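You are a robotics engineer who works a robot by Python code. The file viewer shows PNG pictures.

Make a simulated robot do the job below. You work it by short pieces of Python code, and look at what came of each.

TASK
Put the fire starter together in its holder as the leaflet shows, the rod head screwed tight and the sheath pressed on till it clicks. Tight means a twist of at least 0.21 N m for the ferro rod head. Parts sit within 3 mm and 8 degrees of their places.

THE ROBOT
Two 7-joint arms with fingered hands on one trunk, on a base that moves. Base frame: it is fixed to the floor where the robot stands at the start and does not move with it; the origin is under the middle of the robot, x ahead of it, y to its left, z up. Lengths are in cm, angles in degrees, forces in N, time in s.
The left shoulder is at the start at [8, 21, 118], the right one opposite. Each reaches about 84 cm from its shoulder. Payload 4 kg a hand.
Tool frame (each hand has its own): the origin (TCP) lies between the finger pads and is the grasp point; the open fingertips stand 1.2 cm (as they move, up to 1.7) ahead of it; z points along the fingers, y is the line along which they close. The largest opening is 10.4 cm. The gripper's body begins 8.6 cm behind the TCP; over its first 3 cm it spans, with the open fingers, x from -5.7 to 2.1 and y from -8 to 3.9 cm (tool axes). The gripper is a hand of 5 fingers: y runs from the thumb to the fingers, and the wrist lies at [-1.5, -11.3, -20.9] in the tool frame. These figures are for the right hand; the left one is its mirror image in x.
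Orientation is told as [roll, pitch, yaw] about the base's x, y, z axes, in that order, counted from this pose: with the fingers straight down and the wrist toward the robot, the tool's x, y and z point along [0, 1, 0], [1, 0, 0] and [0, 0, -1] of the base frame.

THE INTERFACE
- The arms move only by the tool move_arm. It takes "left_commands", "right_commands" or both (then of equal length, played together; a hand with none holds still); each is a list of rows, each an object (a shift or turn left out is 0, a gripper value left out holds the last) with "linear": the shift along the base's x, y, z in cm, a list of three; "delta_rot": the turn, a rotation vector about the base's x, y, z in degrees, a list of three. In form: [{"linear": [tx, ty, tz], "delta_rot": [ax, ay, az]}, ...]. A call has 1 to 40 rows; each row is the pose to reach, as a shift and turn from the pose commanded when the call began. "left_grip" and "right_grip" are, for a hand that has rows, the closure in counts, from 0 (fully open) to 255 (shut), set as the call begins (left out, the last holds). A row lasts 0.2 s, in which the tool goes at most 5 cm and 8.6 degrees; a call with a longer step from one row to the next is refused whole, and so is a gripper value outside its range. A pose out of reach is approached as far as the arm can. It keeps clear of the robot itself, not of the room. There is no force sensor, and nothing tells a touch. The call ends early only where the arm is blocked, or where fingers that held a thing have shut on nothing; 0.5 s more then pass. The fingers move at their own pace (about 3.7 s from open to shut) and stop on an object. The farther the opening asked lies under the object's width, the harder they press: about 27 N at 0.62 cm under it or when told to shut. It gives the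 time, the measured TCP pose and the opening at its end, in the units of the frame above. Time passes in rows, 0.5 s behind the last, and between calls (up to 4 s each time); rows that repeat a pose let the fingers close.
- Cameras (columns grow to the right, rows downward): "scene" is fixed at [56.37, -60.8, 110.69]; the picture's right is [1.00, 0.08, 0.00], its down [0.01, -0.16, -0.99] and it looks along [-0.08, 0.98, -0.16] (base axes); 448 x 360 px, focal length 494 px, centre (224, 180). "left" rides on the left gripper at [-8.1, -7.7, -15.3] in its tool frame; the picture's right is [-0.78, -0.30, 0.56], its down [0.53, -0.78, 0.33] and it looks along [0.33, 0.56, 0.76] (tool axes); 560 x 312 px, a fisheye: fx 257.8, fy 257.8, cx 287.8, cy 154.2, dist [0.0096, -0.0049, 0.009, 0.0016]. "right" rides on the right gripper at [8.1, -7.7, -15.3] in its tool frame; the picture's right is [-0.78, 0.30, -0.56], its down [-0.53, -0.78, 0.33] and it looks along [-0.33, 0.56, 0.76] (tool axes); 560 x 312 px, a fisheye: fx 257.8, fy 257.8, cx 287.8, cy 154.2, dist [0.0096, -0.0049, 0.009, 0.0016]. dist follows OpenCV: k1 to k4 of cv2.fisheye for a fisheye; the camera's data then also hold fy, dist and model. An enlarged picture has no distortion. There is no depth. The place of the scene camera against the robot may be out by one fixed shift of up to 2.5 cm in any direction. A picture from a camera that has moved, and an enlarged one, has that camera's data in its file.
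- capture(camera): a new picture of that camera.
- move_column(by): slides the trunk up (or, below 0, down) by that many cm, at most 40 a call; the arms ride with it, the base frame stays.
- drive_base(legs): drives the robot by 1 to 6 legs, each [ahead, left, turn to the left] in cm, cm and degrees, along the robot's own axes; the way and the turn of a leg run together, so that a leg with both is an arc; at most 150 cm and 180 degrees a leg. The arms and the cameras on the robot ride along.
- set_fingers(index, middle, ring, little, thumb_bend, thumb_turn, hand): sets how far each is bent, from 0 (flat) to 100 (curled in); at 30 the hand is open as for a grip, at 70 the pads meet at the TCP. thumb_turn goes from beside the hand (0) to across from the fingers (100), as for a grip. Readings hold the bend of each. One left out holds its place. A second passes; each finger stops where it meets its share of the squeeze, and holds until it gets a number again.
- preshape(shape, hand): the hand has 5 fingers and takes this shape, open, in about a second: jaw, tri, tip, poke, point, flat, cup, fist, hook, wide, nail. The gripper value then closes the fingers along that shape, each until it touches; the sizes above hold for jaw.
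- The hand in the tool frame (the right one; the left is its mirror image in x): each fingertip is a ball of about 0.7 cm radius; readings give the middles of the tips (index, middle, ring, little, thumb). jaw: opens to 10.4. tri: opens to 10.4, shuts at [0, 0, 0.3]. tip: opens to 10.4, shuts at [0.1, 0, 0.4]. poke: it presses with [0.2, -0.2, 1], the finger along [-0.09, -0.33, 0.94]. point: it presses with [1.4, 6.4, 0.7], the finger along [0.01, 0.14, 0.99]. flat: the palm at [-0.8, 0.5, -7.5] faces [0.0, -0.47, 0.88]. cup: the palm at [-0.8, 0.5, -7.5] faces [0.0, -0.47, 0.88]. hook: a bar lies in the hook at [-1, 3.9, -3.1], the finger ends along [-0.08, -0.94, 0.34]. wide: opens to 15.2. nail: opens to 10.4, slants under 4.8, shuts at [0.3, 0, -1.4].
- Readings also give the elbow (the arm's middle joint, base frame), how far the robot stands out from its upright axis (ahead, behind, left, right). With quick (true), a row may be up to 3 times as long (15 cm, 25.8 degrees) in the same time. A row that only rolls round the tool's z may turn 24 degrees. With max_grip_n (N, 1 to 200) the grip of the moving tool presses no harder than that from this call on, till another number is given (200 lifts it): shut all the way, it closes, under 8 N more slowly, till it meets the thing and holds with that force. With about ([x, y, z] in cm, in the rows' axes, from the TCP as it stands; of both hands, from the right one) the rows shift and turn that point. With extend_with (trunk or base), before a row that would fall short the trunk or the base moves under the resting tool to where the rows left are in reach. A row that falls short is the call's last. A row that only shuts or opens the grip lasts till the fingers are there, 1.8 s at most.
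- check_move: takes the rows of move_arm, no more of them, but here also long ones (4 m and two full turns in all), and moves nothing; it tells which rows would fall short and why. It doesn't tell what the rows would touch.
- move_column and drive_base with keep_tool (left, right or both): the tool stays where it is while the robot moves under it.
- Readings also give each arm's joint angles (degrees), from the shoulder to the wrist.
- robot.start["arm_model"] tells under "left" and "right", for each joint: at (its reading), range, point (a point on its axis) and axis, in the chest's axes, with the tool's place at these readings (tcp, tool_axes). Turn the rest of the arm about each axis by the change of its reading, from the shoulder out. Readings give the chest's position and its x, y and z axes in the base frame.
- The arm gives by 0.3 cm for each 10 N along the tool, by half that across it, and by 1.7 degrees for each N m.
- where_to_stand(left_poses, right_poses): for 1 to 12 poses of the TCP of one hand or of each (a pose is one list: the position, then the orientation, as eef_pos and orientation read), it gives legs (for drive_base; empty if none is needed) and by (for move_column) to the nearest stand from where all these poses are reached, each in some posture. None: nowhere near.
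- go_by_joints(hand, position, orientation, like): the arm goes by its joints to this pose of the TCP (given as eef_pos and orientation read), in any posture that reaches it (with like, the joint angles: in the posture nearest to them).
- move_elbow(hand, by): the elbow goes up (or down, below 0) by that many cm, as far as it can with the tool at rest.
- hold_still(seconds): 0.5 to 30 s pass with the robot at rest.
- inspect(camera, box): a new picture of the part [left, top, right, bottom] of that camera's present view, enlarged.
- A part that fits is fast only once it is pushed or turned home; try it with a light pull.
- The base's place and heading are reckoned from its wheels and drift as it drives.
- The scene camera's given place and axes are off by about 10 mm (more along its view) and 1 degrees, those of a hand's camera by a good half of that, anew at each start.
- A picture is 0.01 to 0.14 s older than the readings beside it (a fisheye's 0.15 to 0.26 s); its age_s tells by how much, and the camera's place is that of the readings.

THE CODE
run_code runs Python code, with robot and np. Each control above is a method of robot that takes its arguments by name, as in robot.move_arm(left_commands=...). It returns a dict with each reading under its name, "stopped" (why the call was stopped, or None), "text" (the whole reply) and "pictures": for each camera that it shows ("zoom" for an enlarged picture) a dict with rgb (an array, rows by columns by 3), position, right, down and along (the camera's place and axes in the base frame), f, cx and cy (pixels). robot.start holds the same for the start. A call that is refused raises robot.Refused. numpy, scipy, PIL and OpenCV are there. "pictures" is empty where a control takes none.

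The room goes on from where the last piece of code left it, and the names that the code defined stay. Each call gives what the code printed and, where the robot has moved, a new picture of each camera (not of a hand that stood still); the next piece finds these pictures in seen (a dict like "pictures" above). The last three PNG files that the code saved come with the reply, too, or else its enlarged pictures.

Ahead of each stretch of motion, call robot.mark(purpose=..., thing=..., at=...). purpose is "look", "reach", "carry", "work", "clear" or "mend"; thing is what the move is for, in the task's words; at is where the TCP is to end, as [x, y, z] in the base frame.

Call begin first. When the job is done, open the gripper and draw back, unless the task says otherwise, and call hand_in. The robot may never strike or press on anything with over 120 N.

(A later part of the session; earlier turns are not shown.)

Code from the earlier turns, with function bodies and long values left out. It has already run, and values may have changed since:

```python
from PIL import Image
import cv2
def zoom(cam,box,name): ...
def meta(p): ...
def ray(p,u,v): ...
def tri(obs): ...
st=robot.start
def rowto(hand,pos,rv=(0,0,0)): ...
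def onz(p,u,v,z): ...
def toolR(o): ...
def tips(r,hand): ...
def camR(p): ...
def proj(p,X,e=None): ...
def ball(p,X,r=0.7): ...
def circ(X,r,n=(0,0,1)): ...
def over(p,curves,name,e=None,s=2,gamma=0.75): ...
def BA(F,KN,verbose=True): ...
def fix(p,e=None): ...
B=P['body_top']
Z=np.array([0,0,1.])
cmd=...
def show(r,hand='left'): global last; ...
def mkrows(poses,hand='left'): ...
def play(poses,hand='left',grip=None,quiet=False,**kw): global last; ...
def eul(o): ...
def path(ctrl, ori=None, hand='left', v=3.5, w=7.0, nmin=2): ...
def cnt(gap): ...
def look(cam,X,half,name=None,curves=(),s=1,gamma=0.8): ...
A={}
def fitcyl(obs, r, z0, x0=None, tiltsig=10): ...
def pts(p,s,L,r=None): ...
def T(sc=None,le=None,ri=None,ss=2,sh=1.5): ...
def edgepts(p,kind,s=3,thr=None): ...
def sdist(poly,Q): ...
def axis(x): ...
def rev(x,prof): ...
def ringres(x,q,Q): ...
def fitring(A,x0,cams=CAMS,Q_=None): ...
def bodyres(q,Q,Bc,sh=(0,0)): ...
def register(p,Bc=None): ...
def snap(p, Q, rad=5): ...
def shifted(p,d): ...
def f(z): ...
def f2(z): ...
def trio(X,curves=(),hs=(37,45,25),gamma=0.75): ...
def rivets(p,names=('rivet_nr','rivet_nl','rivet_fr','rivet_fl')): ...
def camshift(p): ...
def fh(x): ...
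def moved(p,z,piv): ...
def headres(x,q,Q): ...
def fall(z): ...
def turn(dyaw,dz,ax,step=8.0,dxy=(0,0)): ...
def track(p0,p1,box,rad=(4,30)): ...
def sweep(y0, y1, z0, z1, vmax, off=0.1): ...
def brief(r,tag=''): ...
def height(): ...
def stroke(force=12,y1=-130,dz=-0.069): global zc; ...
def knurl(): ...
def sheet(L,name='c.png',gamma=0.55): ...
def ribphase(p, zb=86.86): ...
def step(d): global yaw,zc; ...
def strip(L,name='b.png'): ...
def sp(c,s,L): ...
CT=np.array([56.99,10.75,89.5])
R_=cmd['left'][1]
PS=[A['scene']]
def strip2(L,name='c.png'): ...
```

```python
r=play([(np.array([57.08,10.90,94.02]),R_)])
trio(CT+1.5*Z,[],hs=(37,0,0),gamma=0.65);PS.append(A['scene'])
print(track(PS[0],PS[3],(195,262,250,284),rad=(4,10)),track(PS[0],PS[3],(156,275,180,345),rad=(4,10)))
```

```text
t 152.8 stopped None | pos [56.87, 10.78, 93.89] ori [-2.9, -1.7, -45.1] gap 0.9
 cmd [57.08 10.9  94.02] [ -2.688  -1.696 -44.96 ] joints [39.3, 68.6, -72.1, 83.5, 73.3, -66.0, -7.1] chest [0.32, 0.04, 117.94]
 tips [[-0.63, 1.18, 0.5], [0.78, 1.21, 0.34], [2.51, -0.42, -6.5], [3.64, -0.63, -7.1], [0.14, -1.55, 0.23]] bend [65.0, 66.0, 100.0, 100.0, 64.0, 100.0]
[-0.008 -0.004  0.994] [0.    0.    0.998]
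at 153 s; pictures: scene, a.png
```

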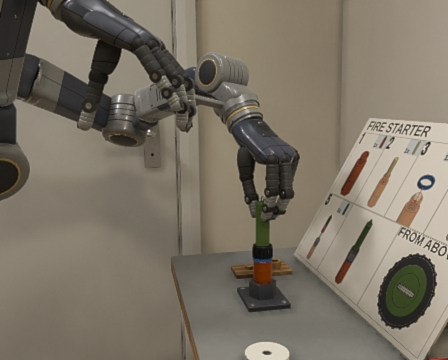

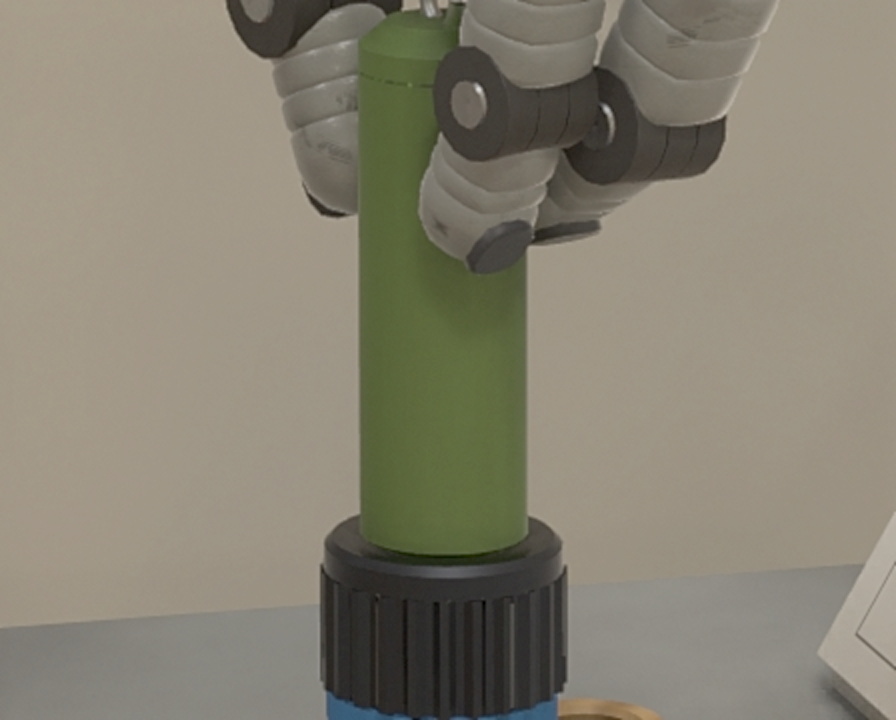

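```python
robot.mark(purpose='clear',thing='sheath',at=[49,25,104])
r=play([tuple(cmd['left'])],grip=cnt(4.0))
r=play(path([[57.08,10.9,101],[57.08,11.5,104],[49,25,104]],ori=[0,0,-25],v=3.0),grip=0)
A['scene']=look('scene',B+1*Z,75,'a.png',s=2)
A['right']=look('right',B+1*Z,50,'b.png',s=1.5)
p=robot.capture(camera='right')['pictures']['right']
Image.fromarray(np.concatenate([st['pictures']['right']['rgb'],p['rgb']],0)).resize((1120,1248)).save('c.png')
```

```text
t 154.5 stopped None | pos [57.06, 10.75, 94.22] ori [-2.7, -1.7, -44.9] gap 3.88
 cmd [57.08 10.9  94.02] [ -2.688  -1.696 -44.96 ] joints [39.2, 68.8, -71.9, 83.4, 73.3, -66.0, -7.0] chest [0.3, 0.06, 117.95]
 tips [[-0.7, 2.69, 0.41], [0.94, 2.68, 0.44], [2.49, -0.65, -5.64], [3.57, -0.84, -6.31], [0.09, -2.87, 0.29]] bend [54.0, 55.0, 96.0, 97.0, 55.0, 100.0]
t 157.2 stopped None | pos [48.86, 24.77, 104.2] ori [-0.4, 0.1, -25.1] gap 10.41
 cmd [ 49.  25. 104.] [  0.   0. -25.] joints [64.3, 77.3, -63.3, 105.0, 77.1, -82.2, 9.8] chest [0.26, 0.08, 118.03]
 tips [[-0.86, 5.92, 0.24], [0.84, 5.95, 0.4], [2.43, -0.75, -5.55], [3.64, -0.85, -6.1], [-0.04, -5.87, 0.28]] bend [30.0, 30.0, 95.0, 96.0, 30.0, 97.0]
at 157 s; pictures: scene, left, a.png, b.png, c.png
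```

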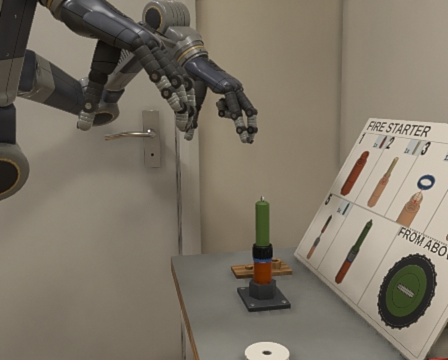

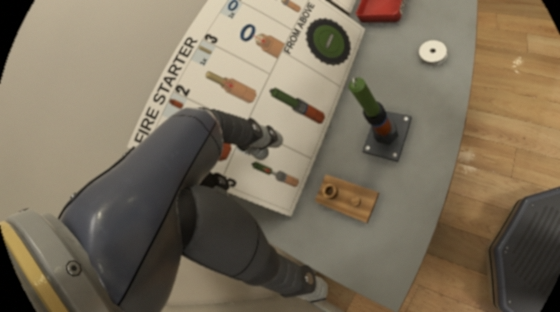

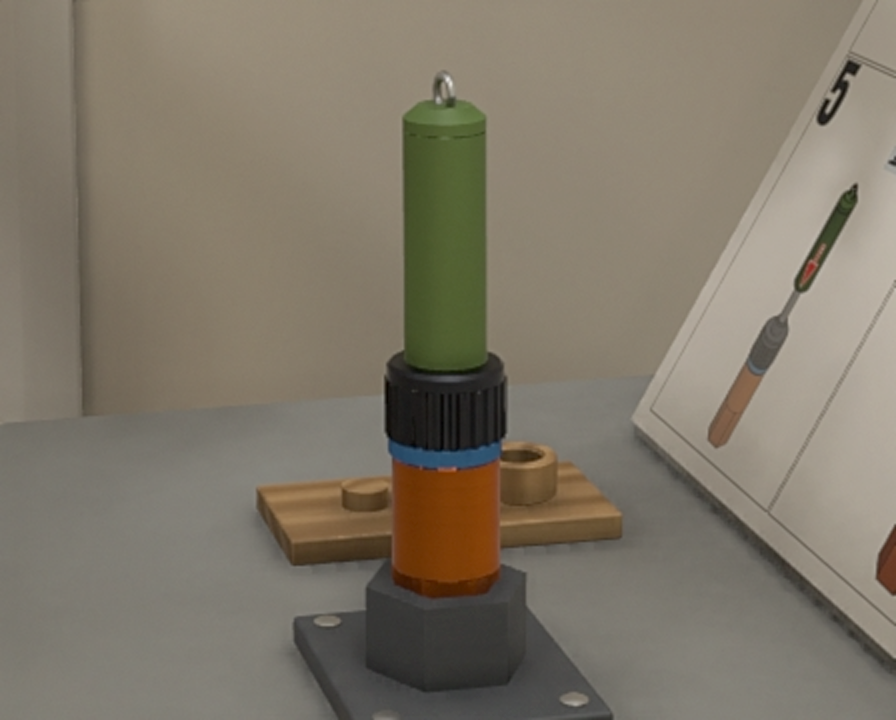

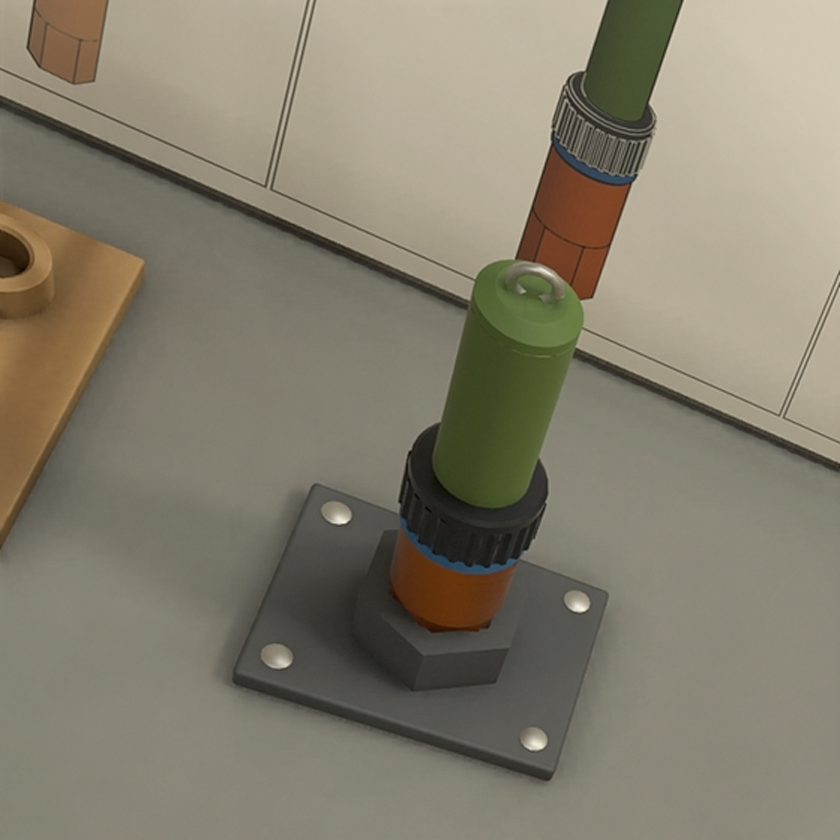

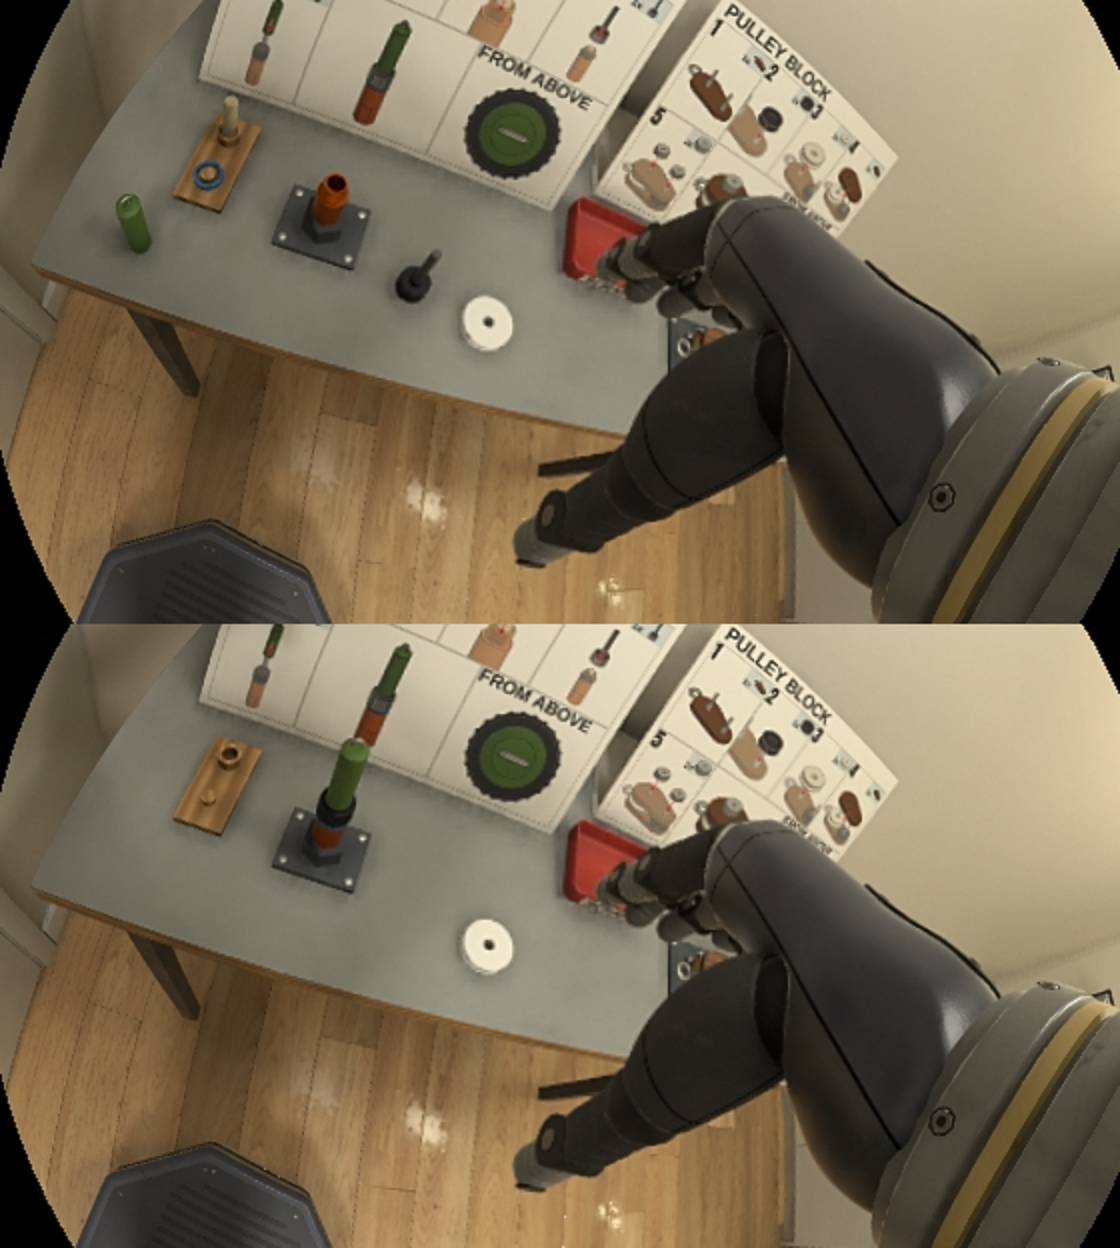

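Request:
hand_in()

```text
Handed in.
```

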